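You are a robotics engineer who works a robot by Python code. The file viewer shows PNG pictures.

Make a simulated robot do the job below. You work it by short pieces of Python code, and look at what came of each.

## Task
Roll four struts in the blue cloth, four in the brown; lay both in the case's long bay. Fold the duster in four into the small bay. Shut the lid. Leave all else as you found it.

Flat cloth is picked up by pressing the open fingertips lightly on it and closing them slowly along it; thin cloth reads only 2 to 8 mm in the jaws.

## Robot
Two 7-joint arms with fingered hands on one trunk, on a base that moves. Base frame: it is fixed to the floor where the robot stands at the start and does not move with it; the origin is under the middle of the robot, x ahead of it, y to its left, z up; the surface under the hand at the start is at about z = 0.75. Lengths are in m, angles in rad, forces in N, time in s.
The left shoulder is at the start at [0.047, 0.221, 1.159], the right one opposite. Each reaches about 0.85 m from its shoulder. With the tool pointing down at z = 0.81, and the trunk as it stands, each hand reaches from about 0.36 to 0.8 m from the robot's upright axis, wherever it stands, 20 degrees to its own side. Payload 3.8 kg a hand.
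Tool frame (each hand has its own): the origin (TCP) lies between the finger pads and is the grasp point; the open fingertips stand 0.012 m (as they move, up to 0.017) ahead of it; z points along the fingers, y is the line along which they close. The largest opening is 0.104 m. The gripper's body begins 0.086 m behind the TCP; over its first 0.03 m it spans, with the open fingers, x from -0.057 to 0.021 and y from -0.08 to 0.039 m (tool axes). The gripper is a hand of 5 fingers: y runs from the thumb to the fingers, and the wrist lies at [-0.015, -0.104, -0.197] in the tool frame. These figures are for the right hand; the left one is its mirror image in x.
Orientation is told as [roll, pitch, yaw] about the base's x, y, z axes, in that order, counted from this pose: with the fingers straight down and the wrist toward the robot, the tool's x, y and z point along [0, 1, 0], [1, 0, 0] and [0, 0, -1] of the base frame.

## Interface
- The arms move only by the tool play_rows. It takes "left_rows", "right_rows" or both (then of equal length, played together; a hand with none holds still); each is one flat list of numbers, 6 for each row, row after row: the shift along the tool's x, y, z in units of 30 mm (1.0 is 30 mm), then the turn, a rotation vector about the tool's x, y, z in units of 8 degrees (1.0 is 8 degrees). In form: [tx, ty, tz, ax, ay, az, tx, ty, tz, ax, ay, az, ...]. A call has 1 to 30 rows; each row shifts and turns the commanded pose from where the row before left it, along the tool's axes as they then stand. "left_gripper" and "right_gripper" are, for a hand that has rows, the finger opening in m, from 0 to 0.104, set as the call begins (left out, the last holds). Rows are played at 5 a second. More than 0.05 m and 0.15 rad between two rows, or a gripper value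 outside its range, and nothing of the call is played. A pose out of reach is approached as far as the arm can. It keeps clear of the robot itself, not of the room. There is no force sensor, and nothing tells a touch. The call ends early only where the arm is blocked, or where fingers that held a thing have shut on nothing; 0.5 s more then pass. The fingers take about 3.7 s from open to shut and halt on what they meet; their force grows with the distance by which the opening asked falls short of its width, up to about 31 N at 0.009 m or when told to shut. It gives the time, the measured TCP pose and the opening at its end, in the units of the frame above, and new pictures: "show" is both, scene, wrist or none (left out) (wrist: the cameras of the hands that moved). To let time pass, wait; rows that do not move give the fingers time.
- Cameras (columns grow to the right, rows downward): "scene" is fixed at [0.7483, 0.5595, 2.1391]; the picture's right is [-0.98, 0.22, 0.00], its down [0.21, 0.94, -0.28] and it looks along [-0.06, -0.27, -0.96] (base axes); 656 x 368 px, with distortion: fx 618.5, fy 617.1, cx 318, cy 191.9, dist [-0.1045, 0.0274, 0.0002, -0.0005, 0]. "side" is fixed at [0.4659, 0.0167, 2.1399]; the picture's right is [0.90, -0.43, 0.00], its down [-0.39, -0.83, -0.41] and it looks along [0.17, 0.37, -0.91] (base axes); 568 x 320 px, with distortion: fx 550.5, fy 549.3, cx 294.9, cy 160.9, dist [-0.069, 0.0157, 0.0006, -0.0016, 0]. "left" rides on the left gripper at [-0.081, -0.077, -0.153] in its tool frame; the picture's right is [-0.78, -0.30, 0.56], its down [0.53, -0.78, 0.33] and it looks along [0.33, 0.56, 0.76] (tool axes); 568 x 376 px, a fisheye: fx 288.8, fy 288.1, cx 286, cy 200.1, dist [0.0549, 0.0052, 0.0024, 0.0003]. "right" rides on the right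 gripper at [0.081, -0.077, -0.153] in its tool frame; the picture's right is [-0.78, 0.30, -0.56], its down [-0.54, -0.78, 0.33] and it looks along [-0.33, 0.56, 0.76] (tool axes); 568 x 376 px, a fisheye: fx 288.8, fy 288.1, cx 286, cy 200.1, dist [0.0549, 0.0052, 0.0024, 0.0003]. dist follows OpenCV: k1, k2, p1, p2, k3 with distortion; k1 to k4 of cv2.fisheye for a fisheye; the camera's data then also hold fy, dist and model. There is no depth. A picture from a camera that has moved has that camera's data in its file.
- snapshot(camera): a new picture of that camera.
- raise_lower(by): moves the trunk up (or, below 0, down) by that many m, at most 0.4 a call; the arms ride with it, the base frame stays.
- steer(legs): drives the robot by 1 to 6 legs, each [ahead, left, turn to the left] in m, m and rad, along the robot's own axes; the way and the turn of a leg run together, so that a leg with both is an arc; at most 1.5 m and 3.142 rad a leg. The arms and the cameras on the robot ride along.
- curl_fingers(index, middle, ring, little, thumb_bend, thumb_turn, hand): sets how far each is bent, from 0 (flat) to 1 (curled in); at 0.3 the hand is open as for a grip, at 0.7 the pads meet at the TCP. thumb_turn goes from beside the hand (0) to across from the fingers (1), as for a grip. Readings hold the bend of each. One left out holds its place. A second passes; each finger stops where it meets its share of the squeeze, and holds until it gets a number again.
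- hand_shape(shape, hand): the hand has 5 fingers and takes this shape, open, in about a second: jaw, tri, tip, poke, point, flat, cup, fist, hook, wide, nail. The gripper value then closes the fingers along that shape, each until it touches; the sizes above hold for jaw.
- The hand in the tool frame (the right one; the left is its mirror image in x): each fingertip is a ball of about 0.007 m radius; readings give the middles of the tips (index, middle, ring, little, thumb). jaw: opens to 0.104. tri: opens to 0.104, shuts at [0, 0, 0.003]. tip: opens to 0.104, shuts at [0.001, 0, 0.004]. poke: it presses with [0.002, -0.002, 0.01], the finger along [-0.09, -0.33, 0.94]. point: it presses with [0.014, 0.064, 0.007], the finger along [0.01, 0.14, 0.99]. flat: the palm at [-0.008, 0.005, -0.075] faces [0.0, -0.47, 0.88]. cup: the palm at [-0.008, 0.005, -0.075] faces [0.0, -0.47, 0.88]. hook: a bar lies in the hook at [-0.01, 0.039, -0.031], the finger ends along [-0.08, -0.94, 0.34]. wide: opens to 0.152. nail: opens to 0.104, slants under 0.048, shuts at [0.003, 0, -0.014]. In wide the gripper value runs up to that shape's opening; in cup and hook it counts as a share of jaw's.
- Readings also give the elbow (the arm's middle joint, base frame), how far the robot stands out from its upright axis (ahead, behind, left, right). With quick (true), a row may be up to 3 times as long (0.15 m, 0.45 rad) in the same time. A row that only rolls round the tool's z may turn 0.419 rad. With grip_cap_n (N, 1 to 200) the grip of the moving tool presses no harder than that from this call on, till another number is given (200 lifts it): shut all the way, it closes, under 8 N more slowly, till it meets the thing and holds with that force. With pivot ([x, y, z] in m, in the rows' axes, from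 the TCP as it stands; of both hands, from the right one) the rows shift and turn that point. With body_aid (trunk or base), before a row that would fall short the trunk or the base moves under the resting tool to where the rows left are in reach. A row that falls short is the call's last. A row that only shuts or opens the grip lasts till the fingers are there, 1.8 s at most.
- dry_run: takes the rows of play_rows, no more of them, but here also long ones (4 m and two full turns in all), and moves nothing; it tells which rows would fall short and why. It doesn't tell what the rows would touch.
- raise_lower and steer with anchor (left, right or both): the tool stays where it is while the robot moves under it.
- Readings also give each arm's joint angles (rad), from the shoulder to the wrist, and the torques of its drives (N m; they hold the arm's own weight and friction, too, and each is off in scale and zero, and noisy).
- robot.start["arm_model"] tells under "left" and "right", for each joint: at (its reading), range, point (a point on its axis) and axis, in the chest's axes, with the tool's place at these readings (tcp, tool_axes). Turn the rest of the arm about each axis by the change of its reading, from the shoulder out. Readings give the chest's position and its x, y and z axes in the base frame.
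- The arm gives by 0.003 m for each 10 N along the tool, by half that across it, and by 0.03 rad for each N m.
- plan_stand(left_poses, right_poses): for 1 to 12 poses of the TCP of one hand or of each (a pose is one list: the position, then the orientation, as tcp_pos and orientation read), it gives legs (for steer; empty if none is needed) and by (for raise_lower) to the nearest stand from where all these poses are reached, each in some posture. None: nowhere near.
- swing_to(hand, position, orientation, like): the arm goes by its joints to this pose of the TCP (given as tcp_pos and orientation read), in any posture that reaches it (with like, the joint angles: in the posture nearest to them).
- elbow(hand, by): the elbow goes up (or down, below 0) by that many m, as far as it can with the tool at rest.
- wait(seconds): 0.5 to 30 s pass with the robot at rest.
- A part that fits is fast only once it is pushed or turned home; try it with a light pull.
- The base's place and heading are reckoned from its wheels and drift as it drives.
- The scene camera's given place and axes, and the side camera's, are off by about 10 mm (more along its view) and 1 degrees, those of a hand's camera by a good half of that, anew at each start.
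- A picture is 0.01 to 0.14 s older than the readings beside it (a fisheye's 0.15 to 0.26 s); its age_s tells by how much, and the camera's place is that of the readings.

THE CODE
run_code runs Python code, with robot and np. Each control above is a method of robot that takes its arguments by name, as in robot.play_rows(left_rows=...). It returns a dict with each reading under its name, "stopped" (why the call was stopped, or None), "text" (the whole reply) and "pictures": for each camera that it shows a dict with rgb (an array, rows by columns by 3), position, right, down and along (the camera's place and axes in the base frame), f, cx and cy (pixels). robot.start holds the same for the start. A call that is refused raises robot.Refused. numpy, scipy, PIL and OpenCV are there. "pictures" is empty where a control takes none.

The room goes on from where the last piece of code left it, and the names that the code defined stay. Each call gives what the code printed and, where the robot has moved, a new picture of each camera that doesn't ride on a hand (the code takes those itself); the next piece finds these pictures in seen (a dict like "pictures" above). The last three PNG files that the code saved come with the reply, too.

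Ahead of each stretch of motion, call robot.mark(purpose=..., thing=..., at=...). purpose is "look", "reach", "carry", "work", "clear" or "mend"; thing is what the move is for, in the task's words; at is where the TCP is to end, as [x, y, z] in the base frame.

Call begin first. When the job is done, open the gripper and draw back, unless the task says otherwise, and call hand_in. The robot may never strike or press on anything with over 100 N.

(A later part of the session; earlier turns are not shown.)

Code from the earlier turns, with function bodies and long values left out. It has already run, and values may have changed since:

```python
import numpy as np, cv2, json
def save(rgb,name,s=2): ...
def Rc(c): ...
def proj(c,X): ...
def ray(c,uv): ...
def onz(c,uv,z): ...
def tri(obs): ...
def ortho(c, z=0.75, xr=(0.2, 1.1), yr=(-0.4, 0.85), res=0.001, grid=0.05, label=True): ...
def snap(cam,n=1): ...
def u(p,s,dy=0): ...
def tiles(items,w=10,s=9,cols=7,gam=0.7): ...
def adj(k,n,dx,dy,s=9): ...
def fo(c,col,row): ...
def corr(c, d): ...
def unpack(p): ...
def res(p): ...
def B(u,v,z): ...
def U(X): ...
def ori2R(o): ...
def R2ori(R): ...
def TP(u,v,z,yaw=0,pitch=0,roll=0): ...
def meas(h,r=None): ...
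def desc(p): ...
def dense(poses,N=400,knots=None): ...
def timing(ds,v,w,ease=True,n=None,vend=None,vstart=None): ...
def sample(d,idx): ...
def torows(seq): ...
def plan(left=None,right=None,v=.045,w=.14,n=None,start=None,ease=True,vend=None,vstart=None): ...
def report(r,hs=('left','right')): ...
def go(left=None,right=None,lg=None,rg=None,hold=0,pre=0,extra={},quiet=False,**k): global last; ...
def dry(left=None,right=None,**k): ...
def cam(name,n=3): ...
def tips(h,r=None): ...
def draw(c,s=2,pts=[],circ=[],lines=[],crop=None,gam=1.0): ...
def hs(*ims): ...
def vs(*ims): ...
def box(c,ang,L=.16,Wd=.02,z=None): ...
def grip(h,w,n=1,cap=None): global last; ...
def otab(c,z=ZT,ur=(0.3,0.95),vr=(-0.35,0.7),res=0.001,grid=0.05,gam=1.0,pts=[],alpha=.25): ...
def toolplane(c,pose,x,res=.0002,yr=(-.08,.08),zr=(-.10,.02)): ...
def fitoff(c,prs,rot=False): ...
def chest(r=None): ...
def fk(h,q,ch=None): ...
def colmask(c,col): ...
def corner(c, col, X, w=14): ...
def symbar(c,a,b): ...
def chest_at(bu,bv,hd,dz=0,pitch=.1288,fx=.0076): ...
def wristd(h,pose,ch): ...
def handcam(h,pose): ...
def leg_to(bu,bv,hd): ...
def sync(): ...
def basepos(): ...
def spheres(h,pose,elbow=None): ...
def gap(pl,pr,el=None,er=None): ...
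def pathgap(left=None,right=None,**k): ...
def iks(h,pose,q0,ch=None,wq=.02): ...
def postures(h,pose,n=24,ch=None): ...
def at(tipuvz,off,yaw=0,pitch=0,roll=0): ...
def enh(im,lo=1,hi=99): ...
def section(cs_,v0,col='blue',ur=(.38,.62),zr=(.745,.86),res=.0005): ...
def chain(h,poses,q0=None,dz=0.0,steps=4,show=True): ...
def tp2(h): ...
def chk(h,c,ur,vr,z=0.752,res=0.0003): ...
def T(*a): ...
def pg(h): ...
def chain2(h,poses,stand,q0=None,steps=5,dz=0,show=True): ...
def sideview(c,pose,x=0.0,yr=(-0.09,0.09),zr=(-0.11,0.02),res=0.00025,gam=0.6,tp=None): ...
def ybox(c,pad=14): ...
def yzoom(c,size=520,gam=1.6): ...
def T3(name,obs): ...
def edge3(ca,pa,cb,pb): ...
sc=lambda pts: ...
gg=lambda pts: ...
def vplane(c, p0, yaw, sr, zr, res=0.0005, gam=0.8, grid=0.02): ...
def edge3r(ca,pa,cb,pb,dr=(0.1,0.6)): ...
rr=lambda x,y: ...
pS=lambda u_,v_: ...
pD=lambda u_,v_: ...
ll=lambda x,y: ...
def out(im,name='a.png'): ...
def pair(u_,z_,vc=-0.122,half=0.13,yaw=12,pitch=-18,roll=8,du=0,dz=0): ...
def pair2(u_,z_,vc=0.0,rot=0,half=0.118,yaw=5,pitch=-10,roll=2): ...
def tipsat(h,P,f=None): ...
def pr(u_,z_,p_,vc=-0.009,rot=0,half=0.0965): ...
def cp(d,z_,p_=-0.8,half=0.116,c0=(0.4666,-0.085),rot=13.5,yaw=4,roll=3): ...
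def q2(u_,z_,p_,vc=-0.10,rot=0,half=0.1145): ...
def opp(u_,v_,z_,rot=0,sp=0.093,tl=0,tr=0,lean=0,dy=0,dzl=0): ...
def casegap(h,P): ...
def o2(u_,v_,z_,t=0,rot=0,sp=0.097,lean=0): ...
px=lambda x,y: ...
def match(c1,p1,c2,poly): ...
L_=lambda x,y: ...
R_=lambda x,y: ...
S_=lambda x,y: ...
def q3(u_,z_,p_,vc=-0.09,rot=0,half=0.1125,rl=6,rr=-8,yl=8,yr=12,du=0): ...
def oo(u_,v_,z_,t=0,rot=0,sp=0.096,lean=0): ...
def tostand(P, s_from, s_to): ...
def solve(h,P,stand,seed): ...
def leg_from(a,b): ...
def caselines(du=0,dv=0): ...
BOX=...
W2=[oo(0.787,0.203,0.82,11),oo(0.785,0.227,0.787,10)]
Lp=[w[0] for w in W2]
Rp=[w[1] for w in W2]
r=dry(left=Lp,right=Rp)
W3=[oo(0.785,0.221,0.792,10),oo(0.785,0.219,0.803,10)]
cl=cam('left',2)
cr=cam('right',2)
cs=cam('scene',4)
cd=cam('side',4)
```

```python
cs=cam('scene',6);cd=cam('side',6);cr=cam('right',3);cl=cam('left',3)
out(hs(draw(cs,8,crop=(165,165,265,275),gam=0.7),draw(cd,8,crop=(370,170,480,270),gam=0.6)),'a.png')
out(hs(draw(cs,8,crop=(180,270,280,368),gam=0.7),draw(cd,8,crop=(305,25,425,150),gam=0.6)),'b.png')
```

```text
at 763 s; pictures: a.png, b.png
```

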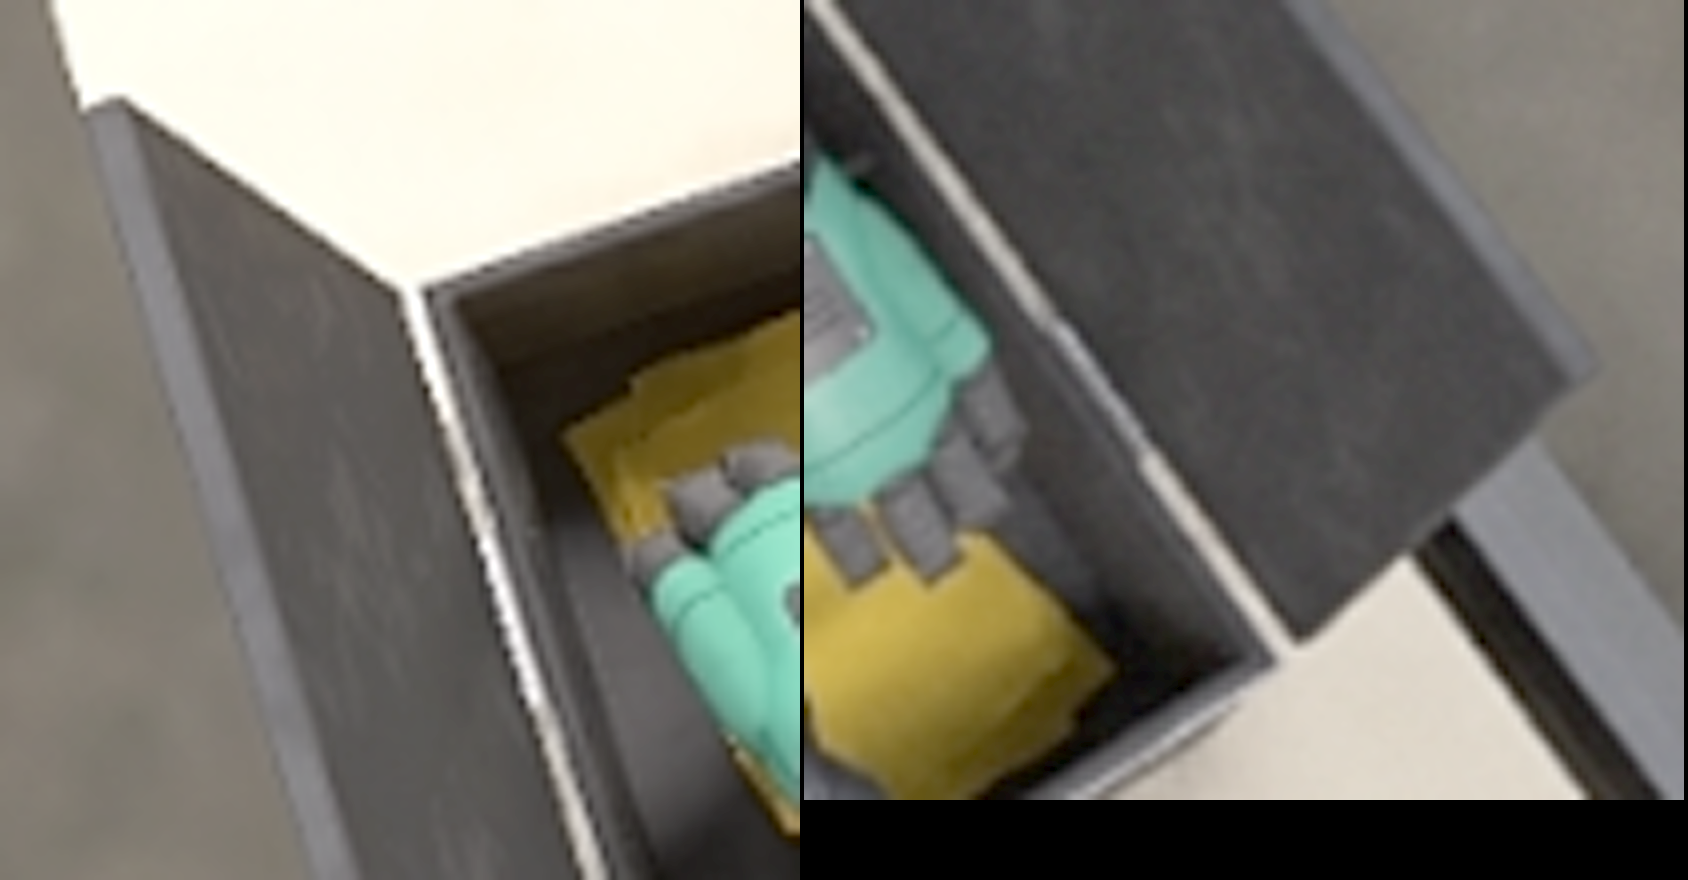

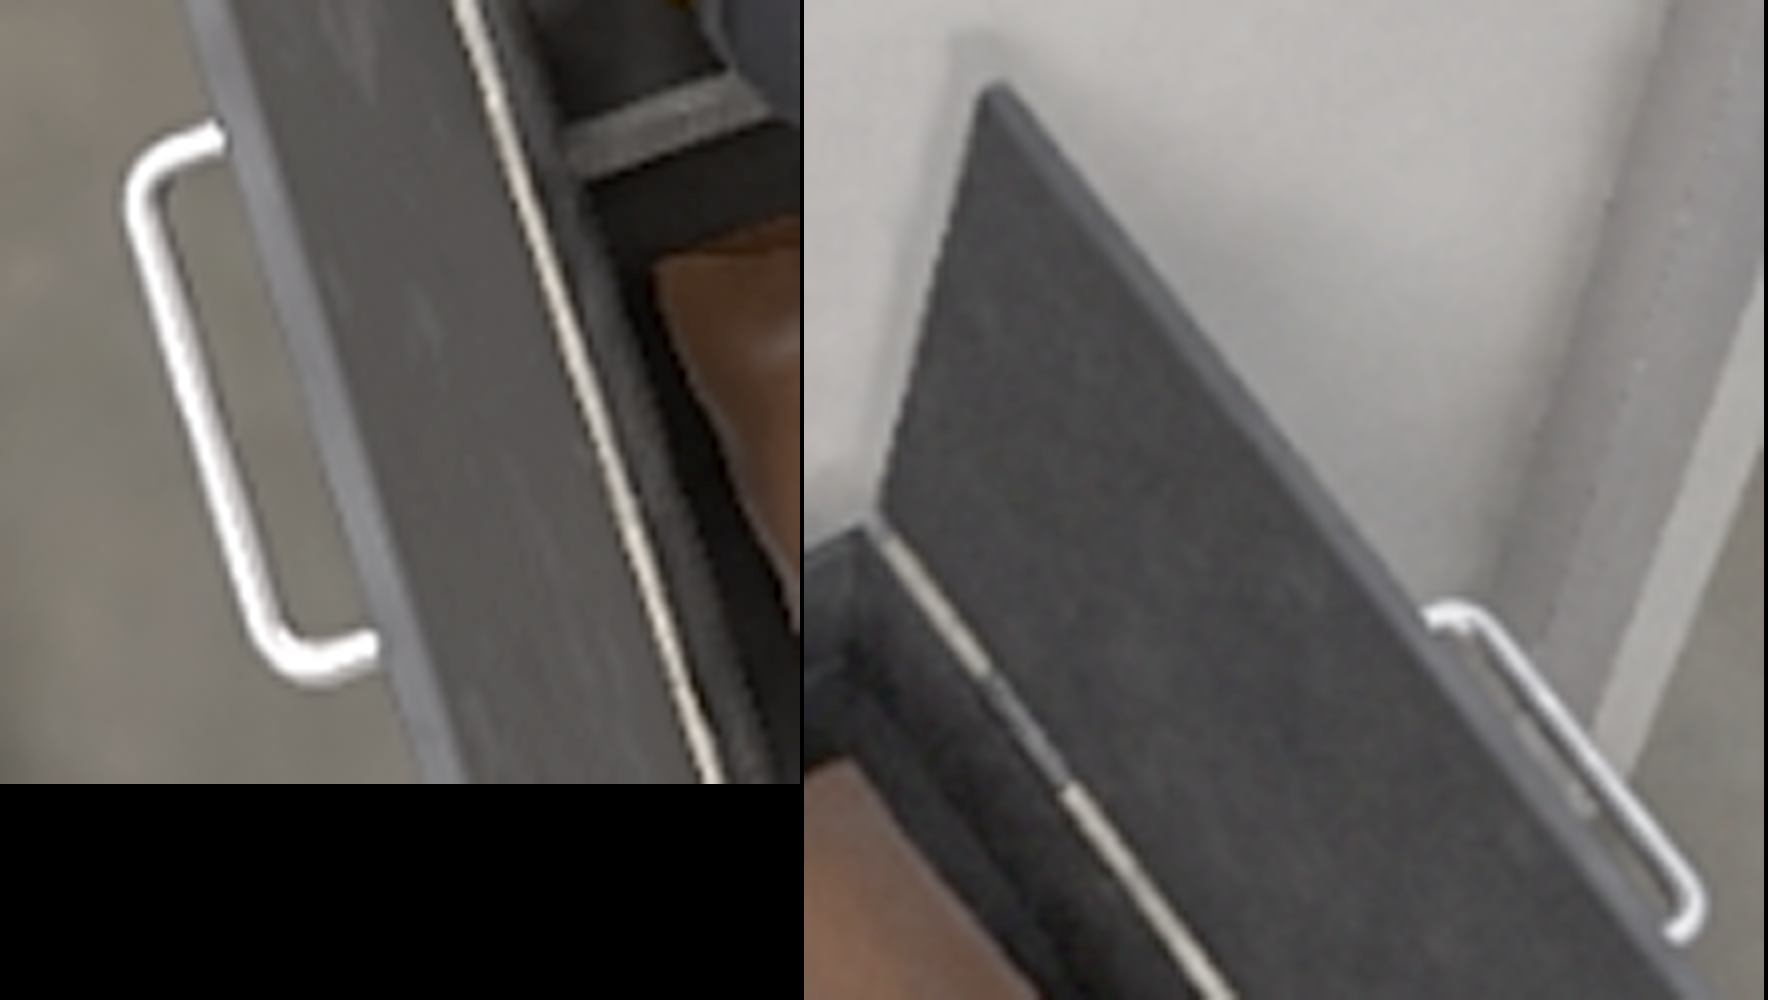

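```python
f=lambda x,y,x0,y0,ox=0:((x-ox+.5)/8-.5+x0,(y+.5)/8-.5+y0)
T3('top inner corner',[(cs,f(127,97,165,165)),(cd,f(1570,385,370,170,804))])
T3('top outer corner',[(cs,f(84,112,165,165)),(cd,f(1599,368,370,170,804))])
T3('lid bottom inner corner',[(cs,f(402,296,165,165)),(cd,f(1297,645,370,170,804))])
T3('case back right corner',[(cs,f(422,288,165,165)),(cd,f(1278,660,370,170,804))])
T3('handle bend right',[(cs,f(148,178,180,270)),(cd,f(1694,905,305,25,804))])
T3('handle bend left',[(cs,f(288,660,180,270)),(cd,f(1464,612,305,25,804))])
```

```text
top inner corner [0.9418 0.0813 1.0559] [[-0.  0.]
 [-0.  0.]]
top outer corner [0.9523 0.081  1.0541] [[ 0.1  0.1]
 [ 0.1 -0. ]]
lid bottom inner corner [0.9132 0.0826 0.8419] [[-0.3 -0.1]
 [-0.3  0. ]]
case back right corner [0.907  0.0818 0.8392] [[0. 0.]
 [0. 0.]]
handle bend right [0.9748 0.2918 1.0293] [[-0.1 -0. ]
 [-0.1  0. ]]
handle bend left [0.976  0.4041 1.0256] [[0.2 0.1]
 [0.1 0. ]]
at 763 s; pictures: none, as the robot has not moved
```

```python
a=oo(0.785,0.215,0.875,10)
Lp=[a[0],TP(0.83,0.225,0.94,-82,-3,10),TP(0.825,0.22,1.0,-50,-12,5),TP(0.83,0.205,1.06,-15,-22,1)]
Rp=[a[1],TP(0.70,0.14,0.895,88,-2,-10),TP(0.64,0.02,0.895,80,-6,-6),TP(0.60,-0.07,0.885,70,-10,-3)]
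print(pathgap(left=Lp,right=Rp))
S=plan(Lp,Rp)
print([ (min(v_[0] for v_ in casegap('left',p).values()),min(v_[0] for v_ in casegap('right',q).values()),gap(p,q)[0]) for p,q in zip(S['left'],S['right'])])
HG=np.array([0.910,0.824])
def lidpose(phi,s,p,v_=0.195,nn=0.0065):
    a=np.radians(phi); r_=np.array([-np.cos(a),np.sin(a)]); n_=np.array([np.sin(a),np.cos(a)])
    M=HG+s*r_+nn*n_; pr=np.radians(p); zt=np.array([-np.sin(pr),-np.cos(pr)]); T=M-0.004*zt
    return TP(T[0],v_,T[1],0,p,0)
LL=[TP(0.90,0.197,1.085,-3,-25,0),lidpose(97.6,0.245,-25),lidpose(97.6,0.19,-25),lidpose(80,0.192,-30),lidpose(60,0.195,-37),lidpose(40,0.195,-44),lidpose(20,0.195,-51),lidpose(6,0.195,-55),lidpose(5,0.24,-55)]
chain('left',Lp+LL);chain('right',Rp)
r=dry(left=Lp,right=Rp)
```

```text
((0.007, (5, 3)), 2)
[(0.012, 0.016, 0.01), (0.018, 0.025, 0.008), (0.018, 0.032, 0.007), (0.018, 0.051, 0.012), (0.018, 0.054, 0.04), (0.018, 0.055, 0.074), (0.018, 0.055, 0.116), (0.019, 0.059, 0.15), (0.02, 0.071, 0.18), (0.022, 0.085, 0.199), (0.024, 0.103, 0.217), (0.028, 0.122, 0.23), (0.035, 0.139, 0.241), (0.043, 0.153, 0.25), (0.048, 0.162, 0.255)]
l [0.833 0.215 0.875] err 0.0000 [ 1.35  0.55 -1.15  0.91  1.75 -1.14 -1.32] elb [0.499 0.439 1.082] wr [0.807 0.322 1.07 ]
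l [0.83  0.225 0.94 ] err 0.0001 [ 1.41  0.65 -1.13  1.07  1.74 -1.16 -1.07] elb [0.494 0.467 1.103] wr [0.795 0.336 1.131]
l [0.825 0.22  1.   ] err 0.0003 [ 1.42  0.85 -1.15  1.47  1.44 -0.91 -0.2 ] elb [0.467 0.517 1.115] wr [0.731 0.328 1.172]
l [0.83  0.205 1.06 ] err 0.0002 [ 1.44  0.82 -1.12  1.73  0.71 -1.09  0.81] elb [0.472 0.511 1.117] wr [0.668 0.26  1.204]
l [0.9   0.197 1.085] err 0.0001 [ 1.53  0.6  -1.15  1.41  0.55 -1.14  0.91] elb [0.505 0.451 1.129] wr [0.723 0.221 1.22 ]
l [0.947 0.195 1.07 ] err 0.0001 [ 1.55  0.45 -1.17  1.12  0.52 -1.04  0.89] elb [0.517 0.41  1.133] wr [0.769 0.21  1.204]
l [0.94  0.195 1.015] err 0.0000 [ 1.46  0.49 -1.2   1.18  0.44 -0.99  0.98] elb [0.511 0.419 1.108] wr [0.762 0.21  1.15 ]
l [0.881 0.195 1.018] err 0.0001 [ 1.37  0.66 -1.2   1.57  0.28 -1.12  1.16] elb [0.491 0.467 1.092] wr [0.692 0.21  1.136]
l [0.816 0.195 0.999] err 0.0001 [ 1.25  0.79 -1.24  1.89  0.04 -1.23  1.36] elb [0.464 0.503 1.071] wr [0.614 0.21  1.094]
l [0.762 0.195 0.957] err 0.0001 [ 1.1   0.85 -1.33  2.06 -0.29 -1.31  1.55] elb [0.44  0.52  1.045] wr [0.55  0.21  1.027]
l [0.726 0.195 0.899] err 0.0001 [ 0.95  0.84 -1.46  2.04 -0.64 -1.37  1.74] elb [0.421 0.519 1.016] wr [0.507 0.21  0.942]
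l [0.713 0.195 0.853] err 0.0001 [ 0.88  0.79 -1.53  1.92 -0.84 -1.4   1.87] elb [0.413 0.509 0.995] wr [0.492 0.21  0.881]
l [0.668 0.195 0.854] err 0.0000 [ 0.82  0.82 -1.57  2.03 -0.9  -1.5   1.85] elb [0.401 0.517 0.99 ] wr [0.447 0.21  0.881]
r [0.737 0.215 0.875] err 0.0000 [ 1.45 -0.03 -1.42  0.9   1.66 -0.97 -1.01] elb [ 0.451 -0.093  1.092] wr [0.707 0.113 1.072]
r [0.7   0.14  0.895] err 0.0001 [ 1.43  0.31 -1.4   1.3   1.68 -0.99 -0.88] elb [ 0.432 -0.191  1.09 ] wr [0.677 0.03  1.088]
r [0.64  0.02  0.895] err 0.0001 [ 1.34  0.78 -1.34  1.7   1.76 -0.94 -0.83] elb [ 0.352 -0.303  1.086] wr [ 0.613 -0.102  1.081]
r [ 0.6   -0.07   0.885] err 0.0001 [ 1.22  1.11 -1.28  1.86  1.9  -0.84 -0.89] elb [ 0.269 -0.356  1.096] wr [ 0.558 -0.2    1.062]
14 rows: every row is in reach
left fingertips at the last pose, as now bent (base frame): [[0.829, 0.283, 1.068], [0.833, 0.3, 1.069], [0.833, 0.316, 1.073], [0.833, 0.331, 1.085], [0.776, 0.297, 1.047]]
right fingertips at the last pose, as now bent (base frame): [[0.605, 0.027, 0.886], [0.621, 0.021, 0.887], [0.637, 0.018, 0.892], [0.651, 0.014, 0.905], [0.596, -0.032, 0.877]]
at 763 s; pictures: scene, side
```

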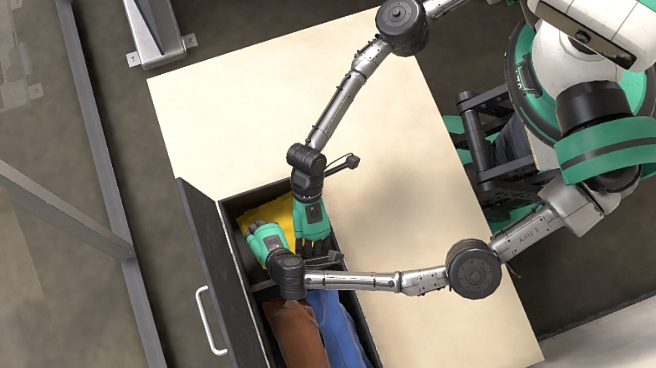

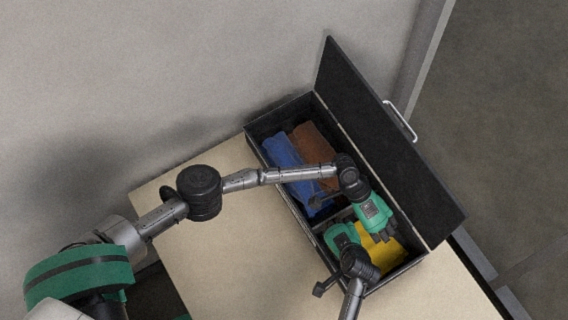

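```python
robot.mark(purpose='clear',thing='duster (hands out of the bay, left on to the lid)',at=list(map(float,Lp[-1][0])))
go(left=Lp,right=Rp,v=0.035,w=0.12)
cl=cam('left',3);cr=cam('right',3);cs=cam('scene',6);cd=cam('side',6)
out(hs(draw(cl,1.5,gam=0.8),draw(cr,1.5,gam=0.8)),'a.png')
out(hs(otab(cs,0.765,(0.66,0.94),(0.03,0.33),0.0005,0.02,gam=0.8),otab(cd,0.765,(0.66,0.94),(0.03,0.33),0.0005,0.02,gam=0.8),otab(cl,0.765,(0.66,0.94),(0.03,0.33),0.0005,0.02,gam=0.7)),'b.png')
```

```text
rows 16 t=767.1 stopped=None
  left uvz [0.8295 0.2048 1.0613] yaw -14.8 pitch -22.0 roll 0.9 | err(mm) [-0.5 -0.2  1.3] w 0.0444 elbow [0.471 0.516 1.138] q [1.552, 0.853, -1.26, 1.737, 0.754, -1.051, 0.878]
  right uvz [ 0.5989 -0.0696  0.8855] yaw 70.1 pitch -9.8 roll -3.0 | err(mm) [-1.1  0.4  0.5] w 0.0447 elbow [ 0.268 -0.356  1.095] q [1.206, 1.108, -1.271, 1.866, 1.888, -0.85, -0.887]
at 767 s; pictures: scene, side, a.png, b.png
```

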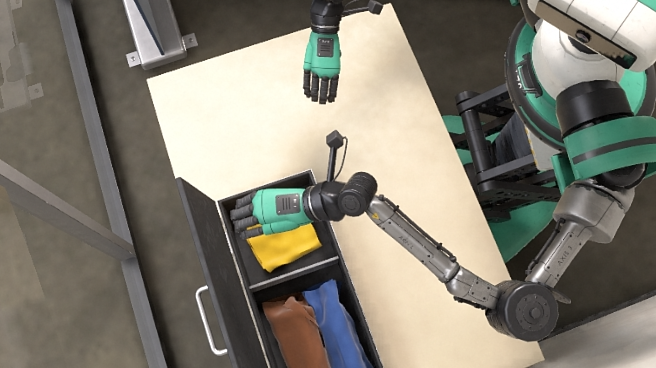

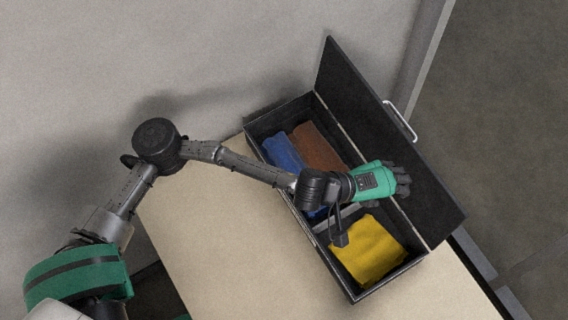

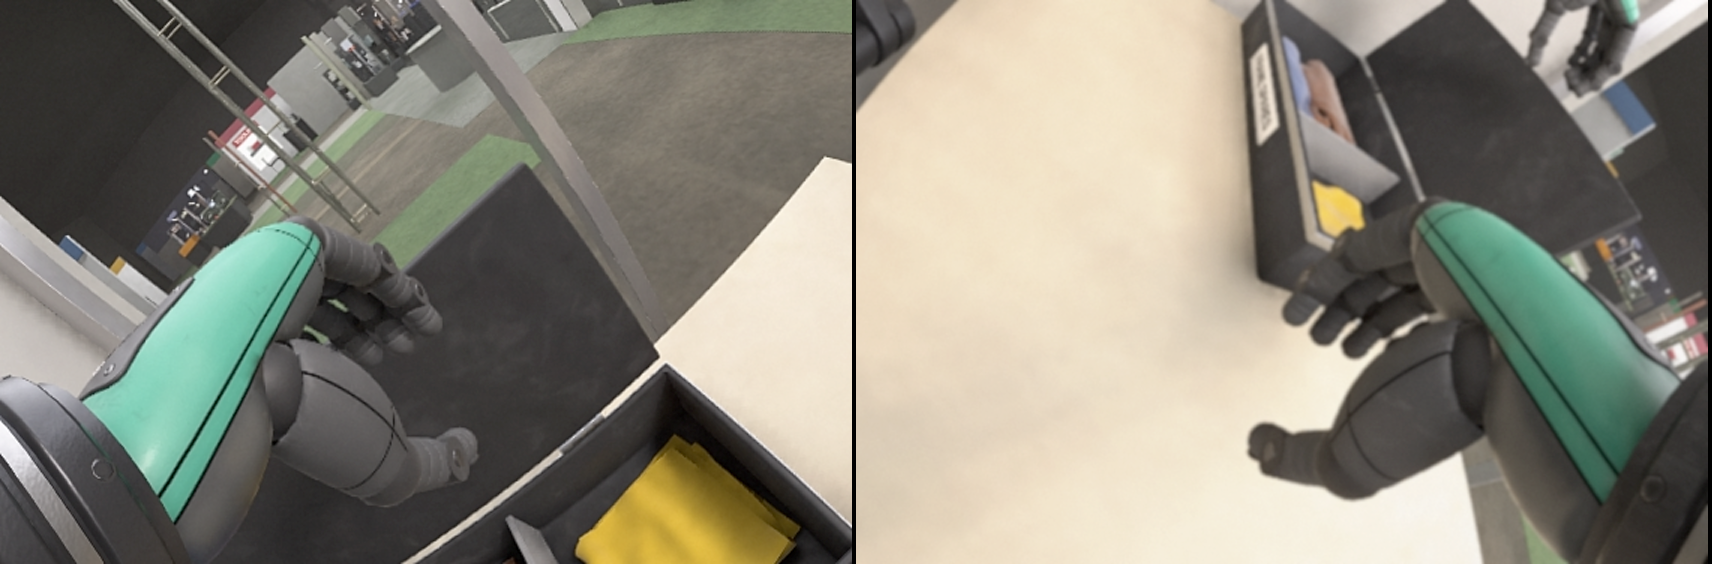

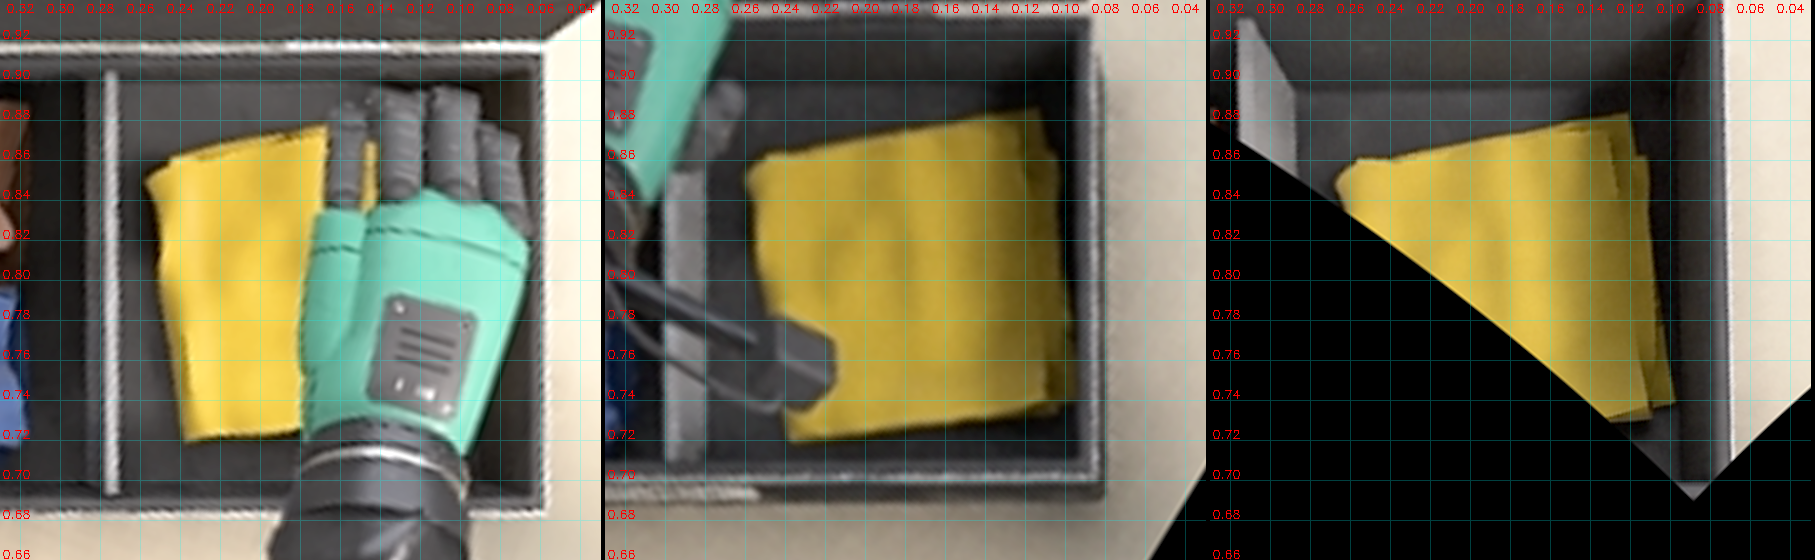

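```python
T3('top inner corner',[(cl,(527/1.5,167/1.5)),(cr,((1637-856)/1.5,218/1.5))])
out(hs(draw(cl,6,crop=(320,90,470,270),gam=0.7),draw(cr,6,crop=(470,100,568,190),gam=0.7)),'a.png')
out(hs(draw(cs,5,crop=(220,200,400,368),gam=0.8),draw(cd,5,crop=(235,85,415,260),gam=0.7)),'b.png')
out(draw(cl,6,crop=(370,270,568,376),gam=0.8),'c.png')
```

```text
top inner corner [0.9444 0.0882 1.0488] [[0.1 0.9]
 [0.6 0.1]]
at 767 s; pictures: a.png, b.png, c.png
```

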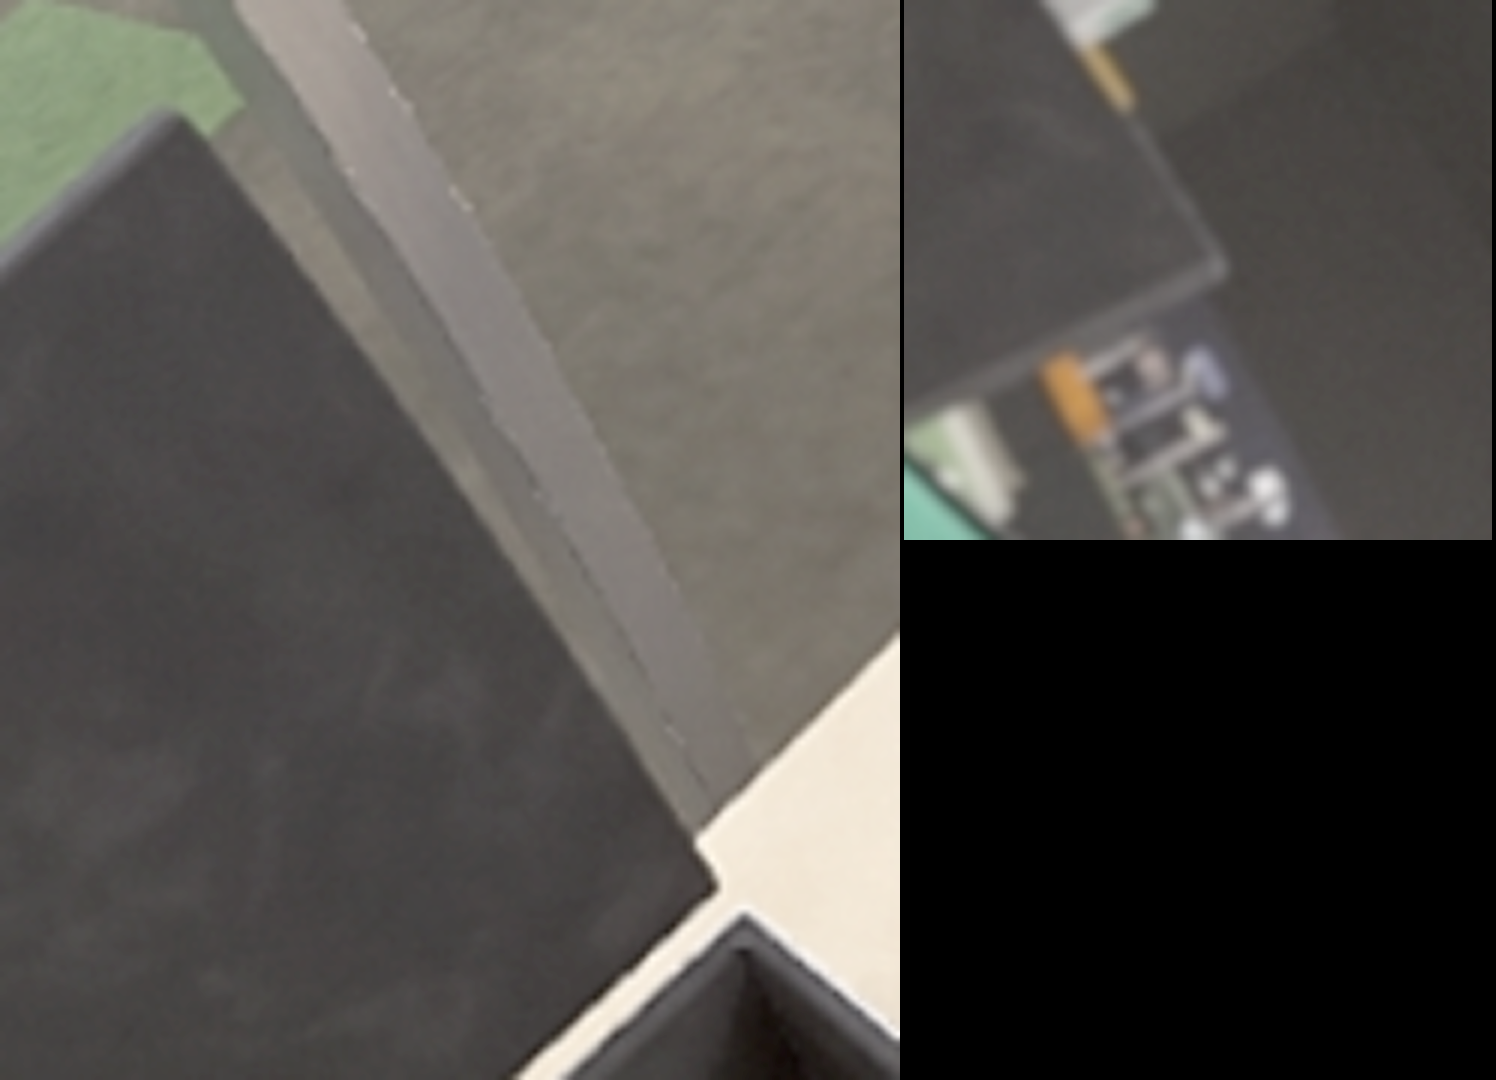

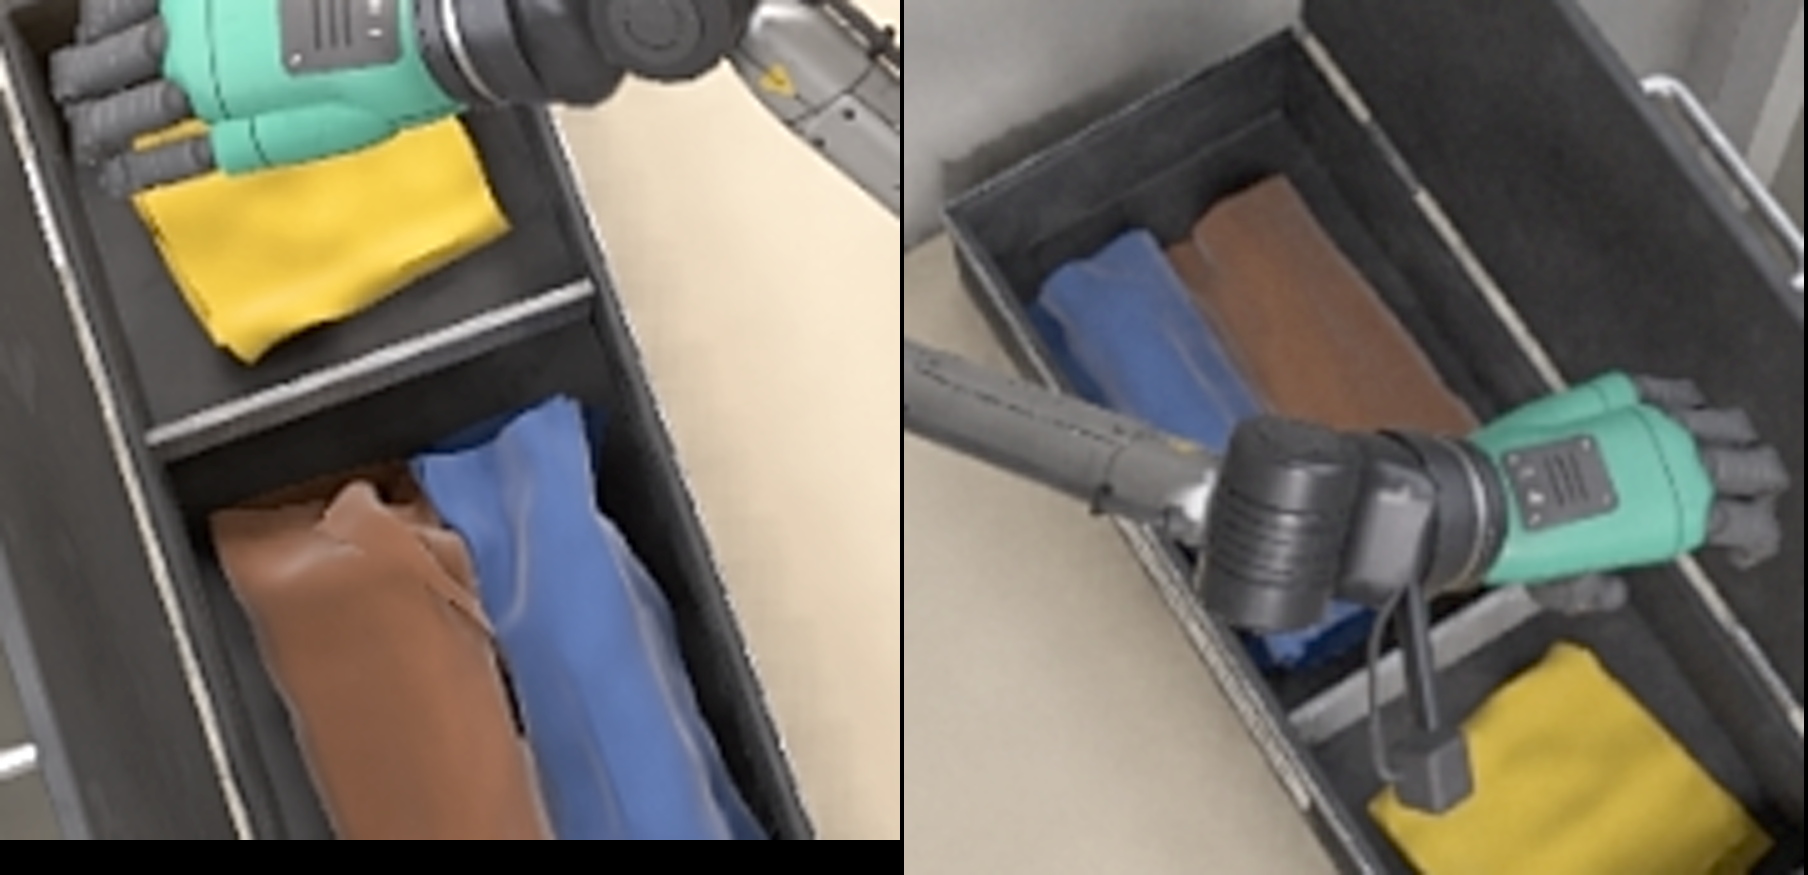

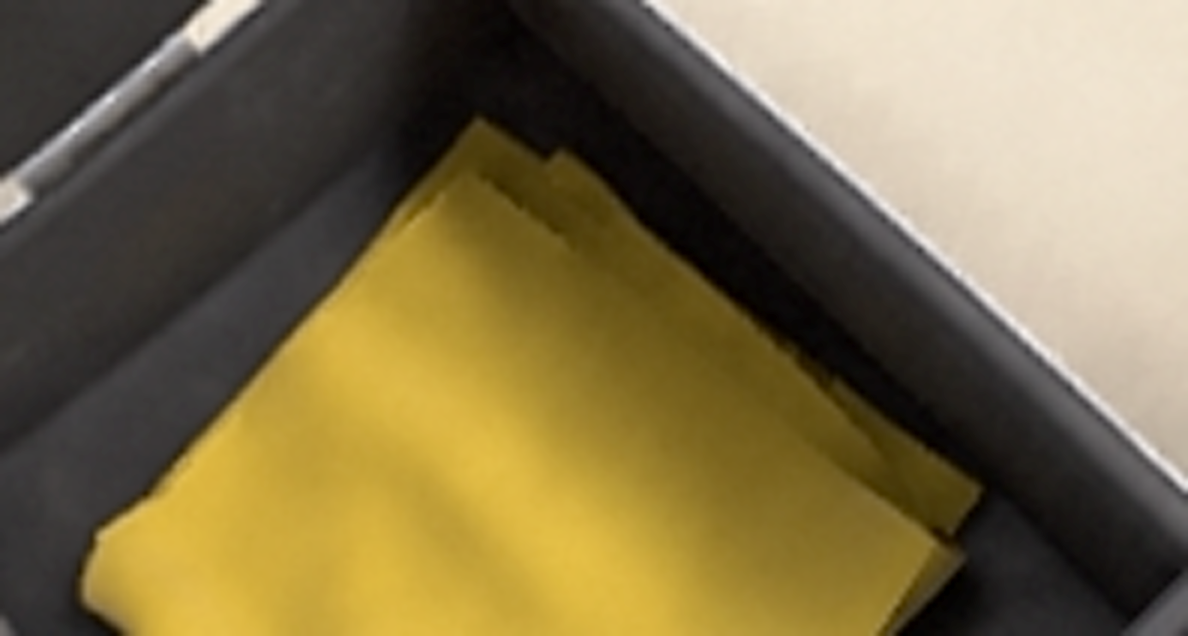

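```python
T3('back right corner',[(cl,(320+745/6-.4,90+915/6-.4)),(cd,f(1278,660,370,170,804))])
T3('top inner',[(cl,(320+182/6-.4,90+117/6-.4)),(cr,(470+(1215-904)/6-.4,100+260/6-.4))])
for z in (0.82,0.825,0.83,0.835):
    im=None
    # ray/plane check
    from scipy.optimize import least_squares
    s_=least_squares(lambda x:proj(cl,B(x[0],x[1],z))-np.array([320+745/6-.4,90+915/6-.4]),[0.9,0.08]).x
    s2=least_squares(lambda x:proj(cl,B(x[0],x[1],z))-np.array([320+718/6-.4,90+886/6-.4]),[0.9,0.08]).x
    print(z,s_.round(4),s2.round(4))
HG=np.array([0.912,0.830])
Lp=[TP(0.885,0.198,1.092,-5,-24,0),lidpose(97.8,0.25,-25),lidpose(97.8,0.215,-25)]
for p in Lp: print(desc(p),tipsat('left',p)[[0,1,3,4]].round(3).tolist())
r=dry(left=Lp)
```

```text
back right corner [0.9146 0.0848 0.8197] [[ 1.1 -0. ]
 [ 0.1 -0.6]]
top inner [0.9416 0.0892 1.0522] [[0.2 1.7]
 [1.1 0.2]]
0.82 [0.9157 0.0858] [0.927  0.0848]
0.825 [0.9124 0.0869] [0.9236 0.0858]
0.83 [0.9091 0.0879] [0.9201 0.0869]
0.835 [0.9058 0.0889] [0.9167 0.0879]
uvz [0.885 0.198 1.092] yaw -5.0 pitch -24.0 roll -0.0 [[0.913, 0.19, 1.1], [0.914, 0.207, 1.1], [0.912, 0.238, 1.117], [0.859, 0.2, 1.077]]
uvz [0.9507 0.195  1.0804] yaw 0.0 pitch -25.0 roll 0.0 [[0.979, 0.189, 1.089], [0.978, 0.207, 1.089], [0.974, 0.237, 1.106], [0.924, 0.195, 1.065]]
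uvz [0.9459 0.195  1.0458] yaw 0.0 pitch -25.0 roll 0.0 [[0.974, 0.189, 1.055], [0.974, 0.207, 1.054], [0.969, 0.237, 1.071], [0.92, 0.195, 1.03]]
7 rows: every row is in reach
left fingertips at the last pose, as now bent (base frame): [[0.947, 0.293, 1.055], [0.945, 0.31, 1.055], [0.943, 0.326, 1.059], [0.938, 0.34, 1.071], [0.893, 0.293, 1.031]]
at 767 s; pictures: scene, side
```

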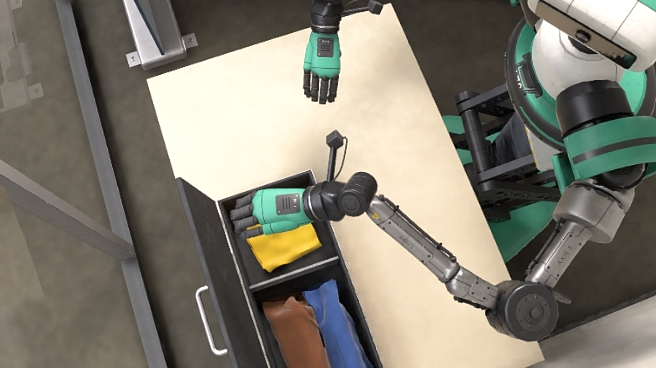

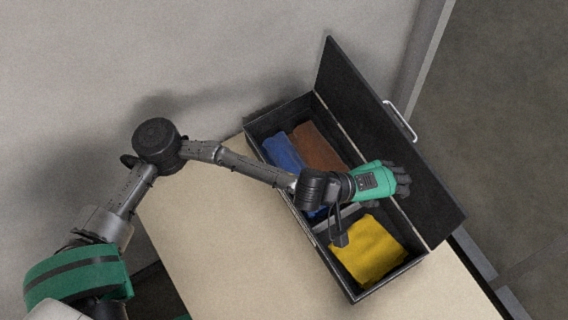

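```python
Lp=[TP(0.885,0.198,1.088,-5,-24,0),lidpose(97.8,0.245,-25),lidpose(97.8,0.212,-25),lidpose(97.8,0.19,-25)]
S=plan(Lp,None,v=0.022)['left']
for p in S: print(tipsat('left',p)[[0,4]].round(3).tolist())
robot.mark(purpose='reach',thing='lid (its free edge)',at=list(map(float,Lp[-1][0])))
go(left=Lp,v=0.022)
cl=cam('left',3);cr=cam('right',3);cs=cam('scene',4);cd=cam('side',4)
out(hs(draw(cl,1.5,gam=0.7),draw(cr,4,crop=(420,20,568,180),gam=0.7)),'a.png')
out(hs(draw(cs,5,crop=(150,160,300,310),gam=0.8),draw(cd,5,crop=(350,100,500,250),gam=0.7)),'b.png')
```

```text
[[0.856, 0.192, 1.067], [0.804, 0.212, 1.046]]
[[0.869, 0.191, 1.078], [0.816, 0.209, 1.056]]
[[0.886, 0.19, 1.089], [0.832, 0.205, 1.066]]
[[0.906, 0.19, 1.096], [0.851, 0.201, 1.072]]
[[0.926, 0.189, 1.096], [0.872, 0.199, 1.072]]
[[0.947, 0.189, 1.094], [0.892, 0.197, 1.07]]
[[0.967, 0.189, 1.091], [0.912, 0.196, 1.066]]
[[0.978, 0.189, 1.078], [0.923, 0.195, 1.054]]
[[0.975, 0.189, 1.058], [0.92, 0.195, 1.034]]
[[0.973, 0.189, 1.041], [0.918, 0.195, 1.016]]
[[0.971, 0.189, 1.03], [0.916, 0.195, 1.005]]
rows 10 t=769.7 stopped=None
  left uvz [0.9423 0.1945 1.0215] yaw -0.1 pitch -25.0 roll 0.0 | err(mm) [-0.2 -0.5  0.5] w 0.0444 elbow [0.514 0.421 1.124] q [1.534, 0.496, -1.299, 1.168, 0.503, -0.97, 1.018]
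at 770 s; pictures: scene, side, a.png, b.png
```

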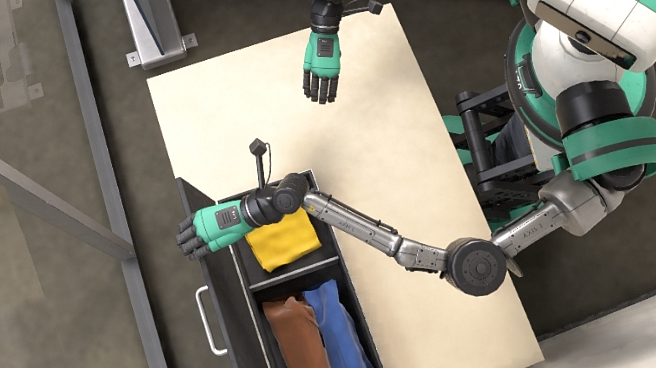

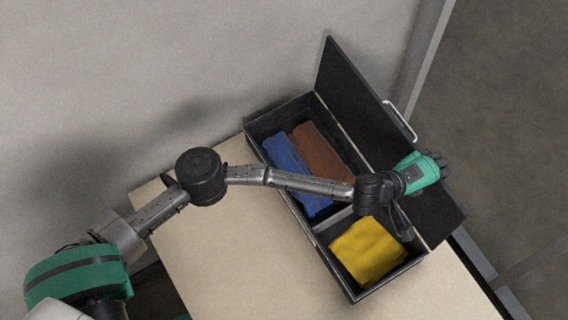

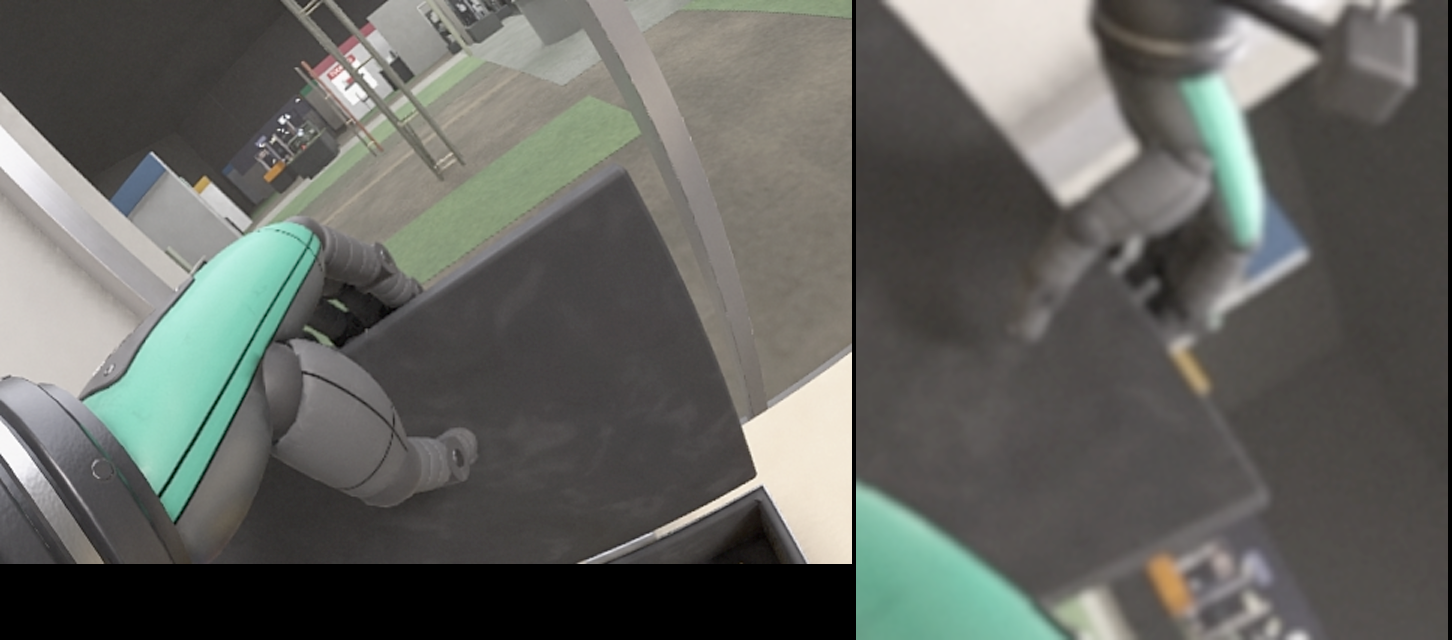

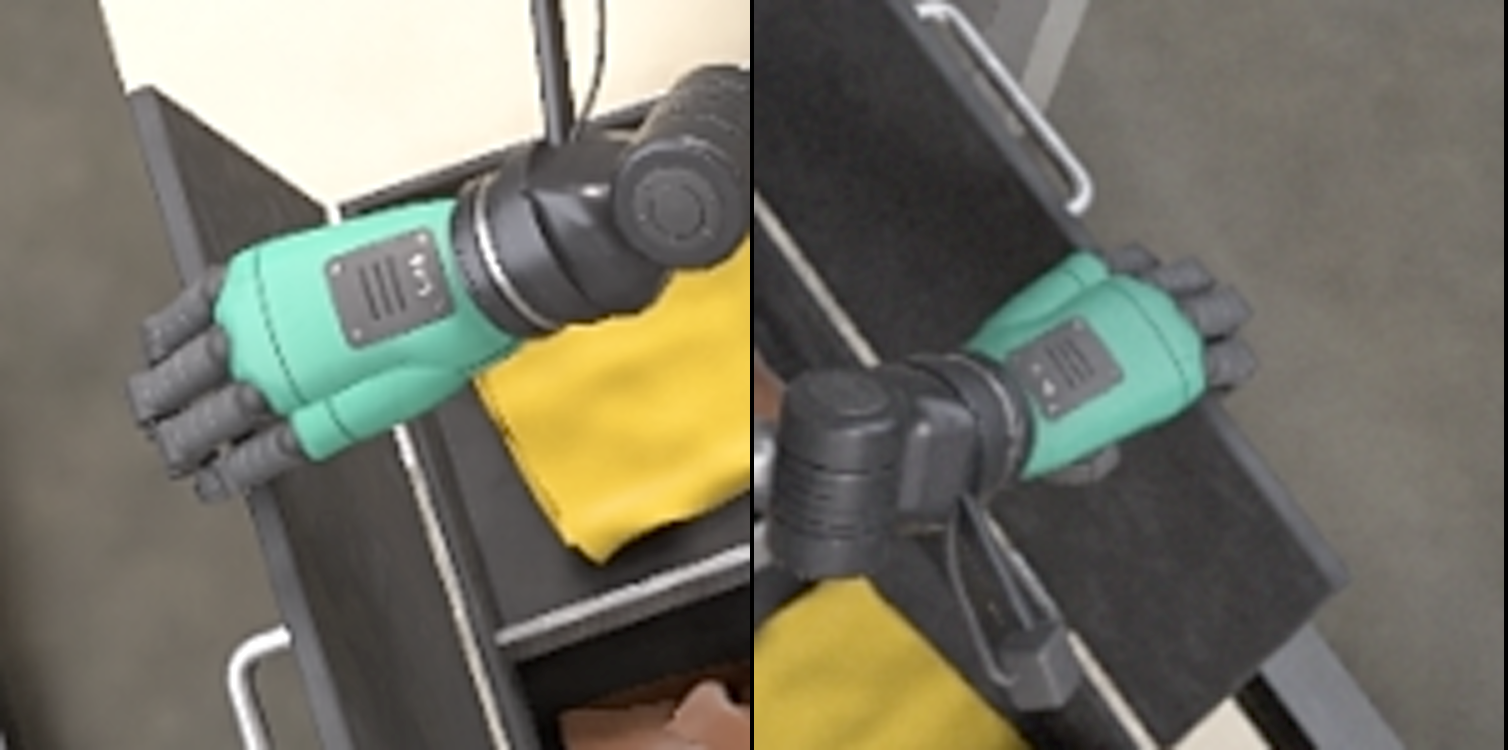

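```python
Lp=[lidpose(90,0.19,-27),lidpose(78,0.192,-31),lidpose(65,0.194,-35.5),lidpose(52,0.195,-40),lidpose(40,0.196,-44.5),lidpose(28,0.196,-49)]
r=dry(left=Lp)
if 'every row' in r['text']:
    robot.mark(purpose='work',thing='lid (swing it shut)',at=list(map(float,lidpose(6,0.197,-56)[0])))
    go(left=Lp,lg=0.024,v=0.016,pre=1)
    print(pg('left'))
    cl=cam('left',3);cr=cam('right',3);cs=cam('scene',4);cd=cam('side',4)
    out(hs(draw(cl,1.5,gam=0.7),draw(cr,3,crop=(200,0,500,230),gam=0.7)),'a.png')
    out(hs(draw(cs,4,crop=(190,130,400,368),gam=0.8),draw(cd,4,crop=(230,70,460,310),gam=0.7)),'b.png')
```

```text
9 rows: every row is in reach
left fingertips at the last pose, as now bent (base frame): [[0.736, 0.27, 0.95], [0.734, 0.287, 0.95], [0.73, 0.303, 0.954], [0.72, 0.317, 0.963], [0.696, 0.272, 0.906]]
rows 17 t=774.2 stopped=None
  left uvz [0.7384 0.1947 0.9306] yaw 0.0 pitch -49.2 roll -0.2 | err(mm) [-0.5 -0.3  0.2] w 0.0225 elbow [0.441 0.522 1.051] q [1.155, 0.866, -1.555, 2.077, -0.468, -1.391, 1.735]
(np.float64(0.0409), np.float64(0.0414))
at 774 s; pictures: scene, side, a.png, b.png
```

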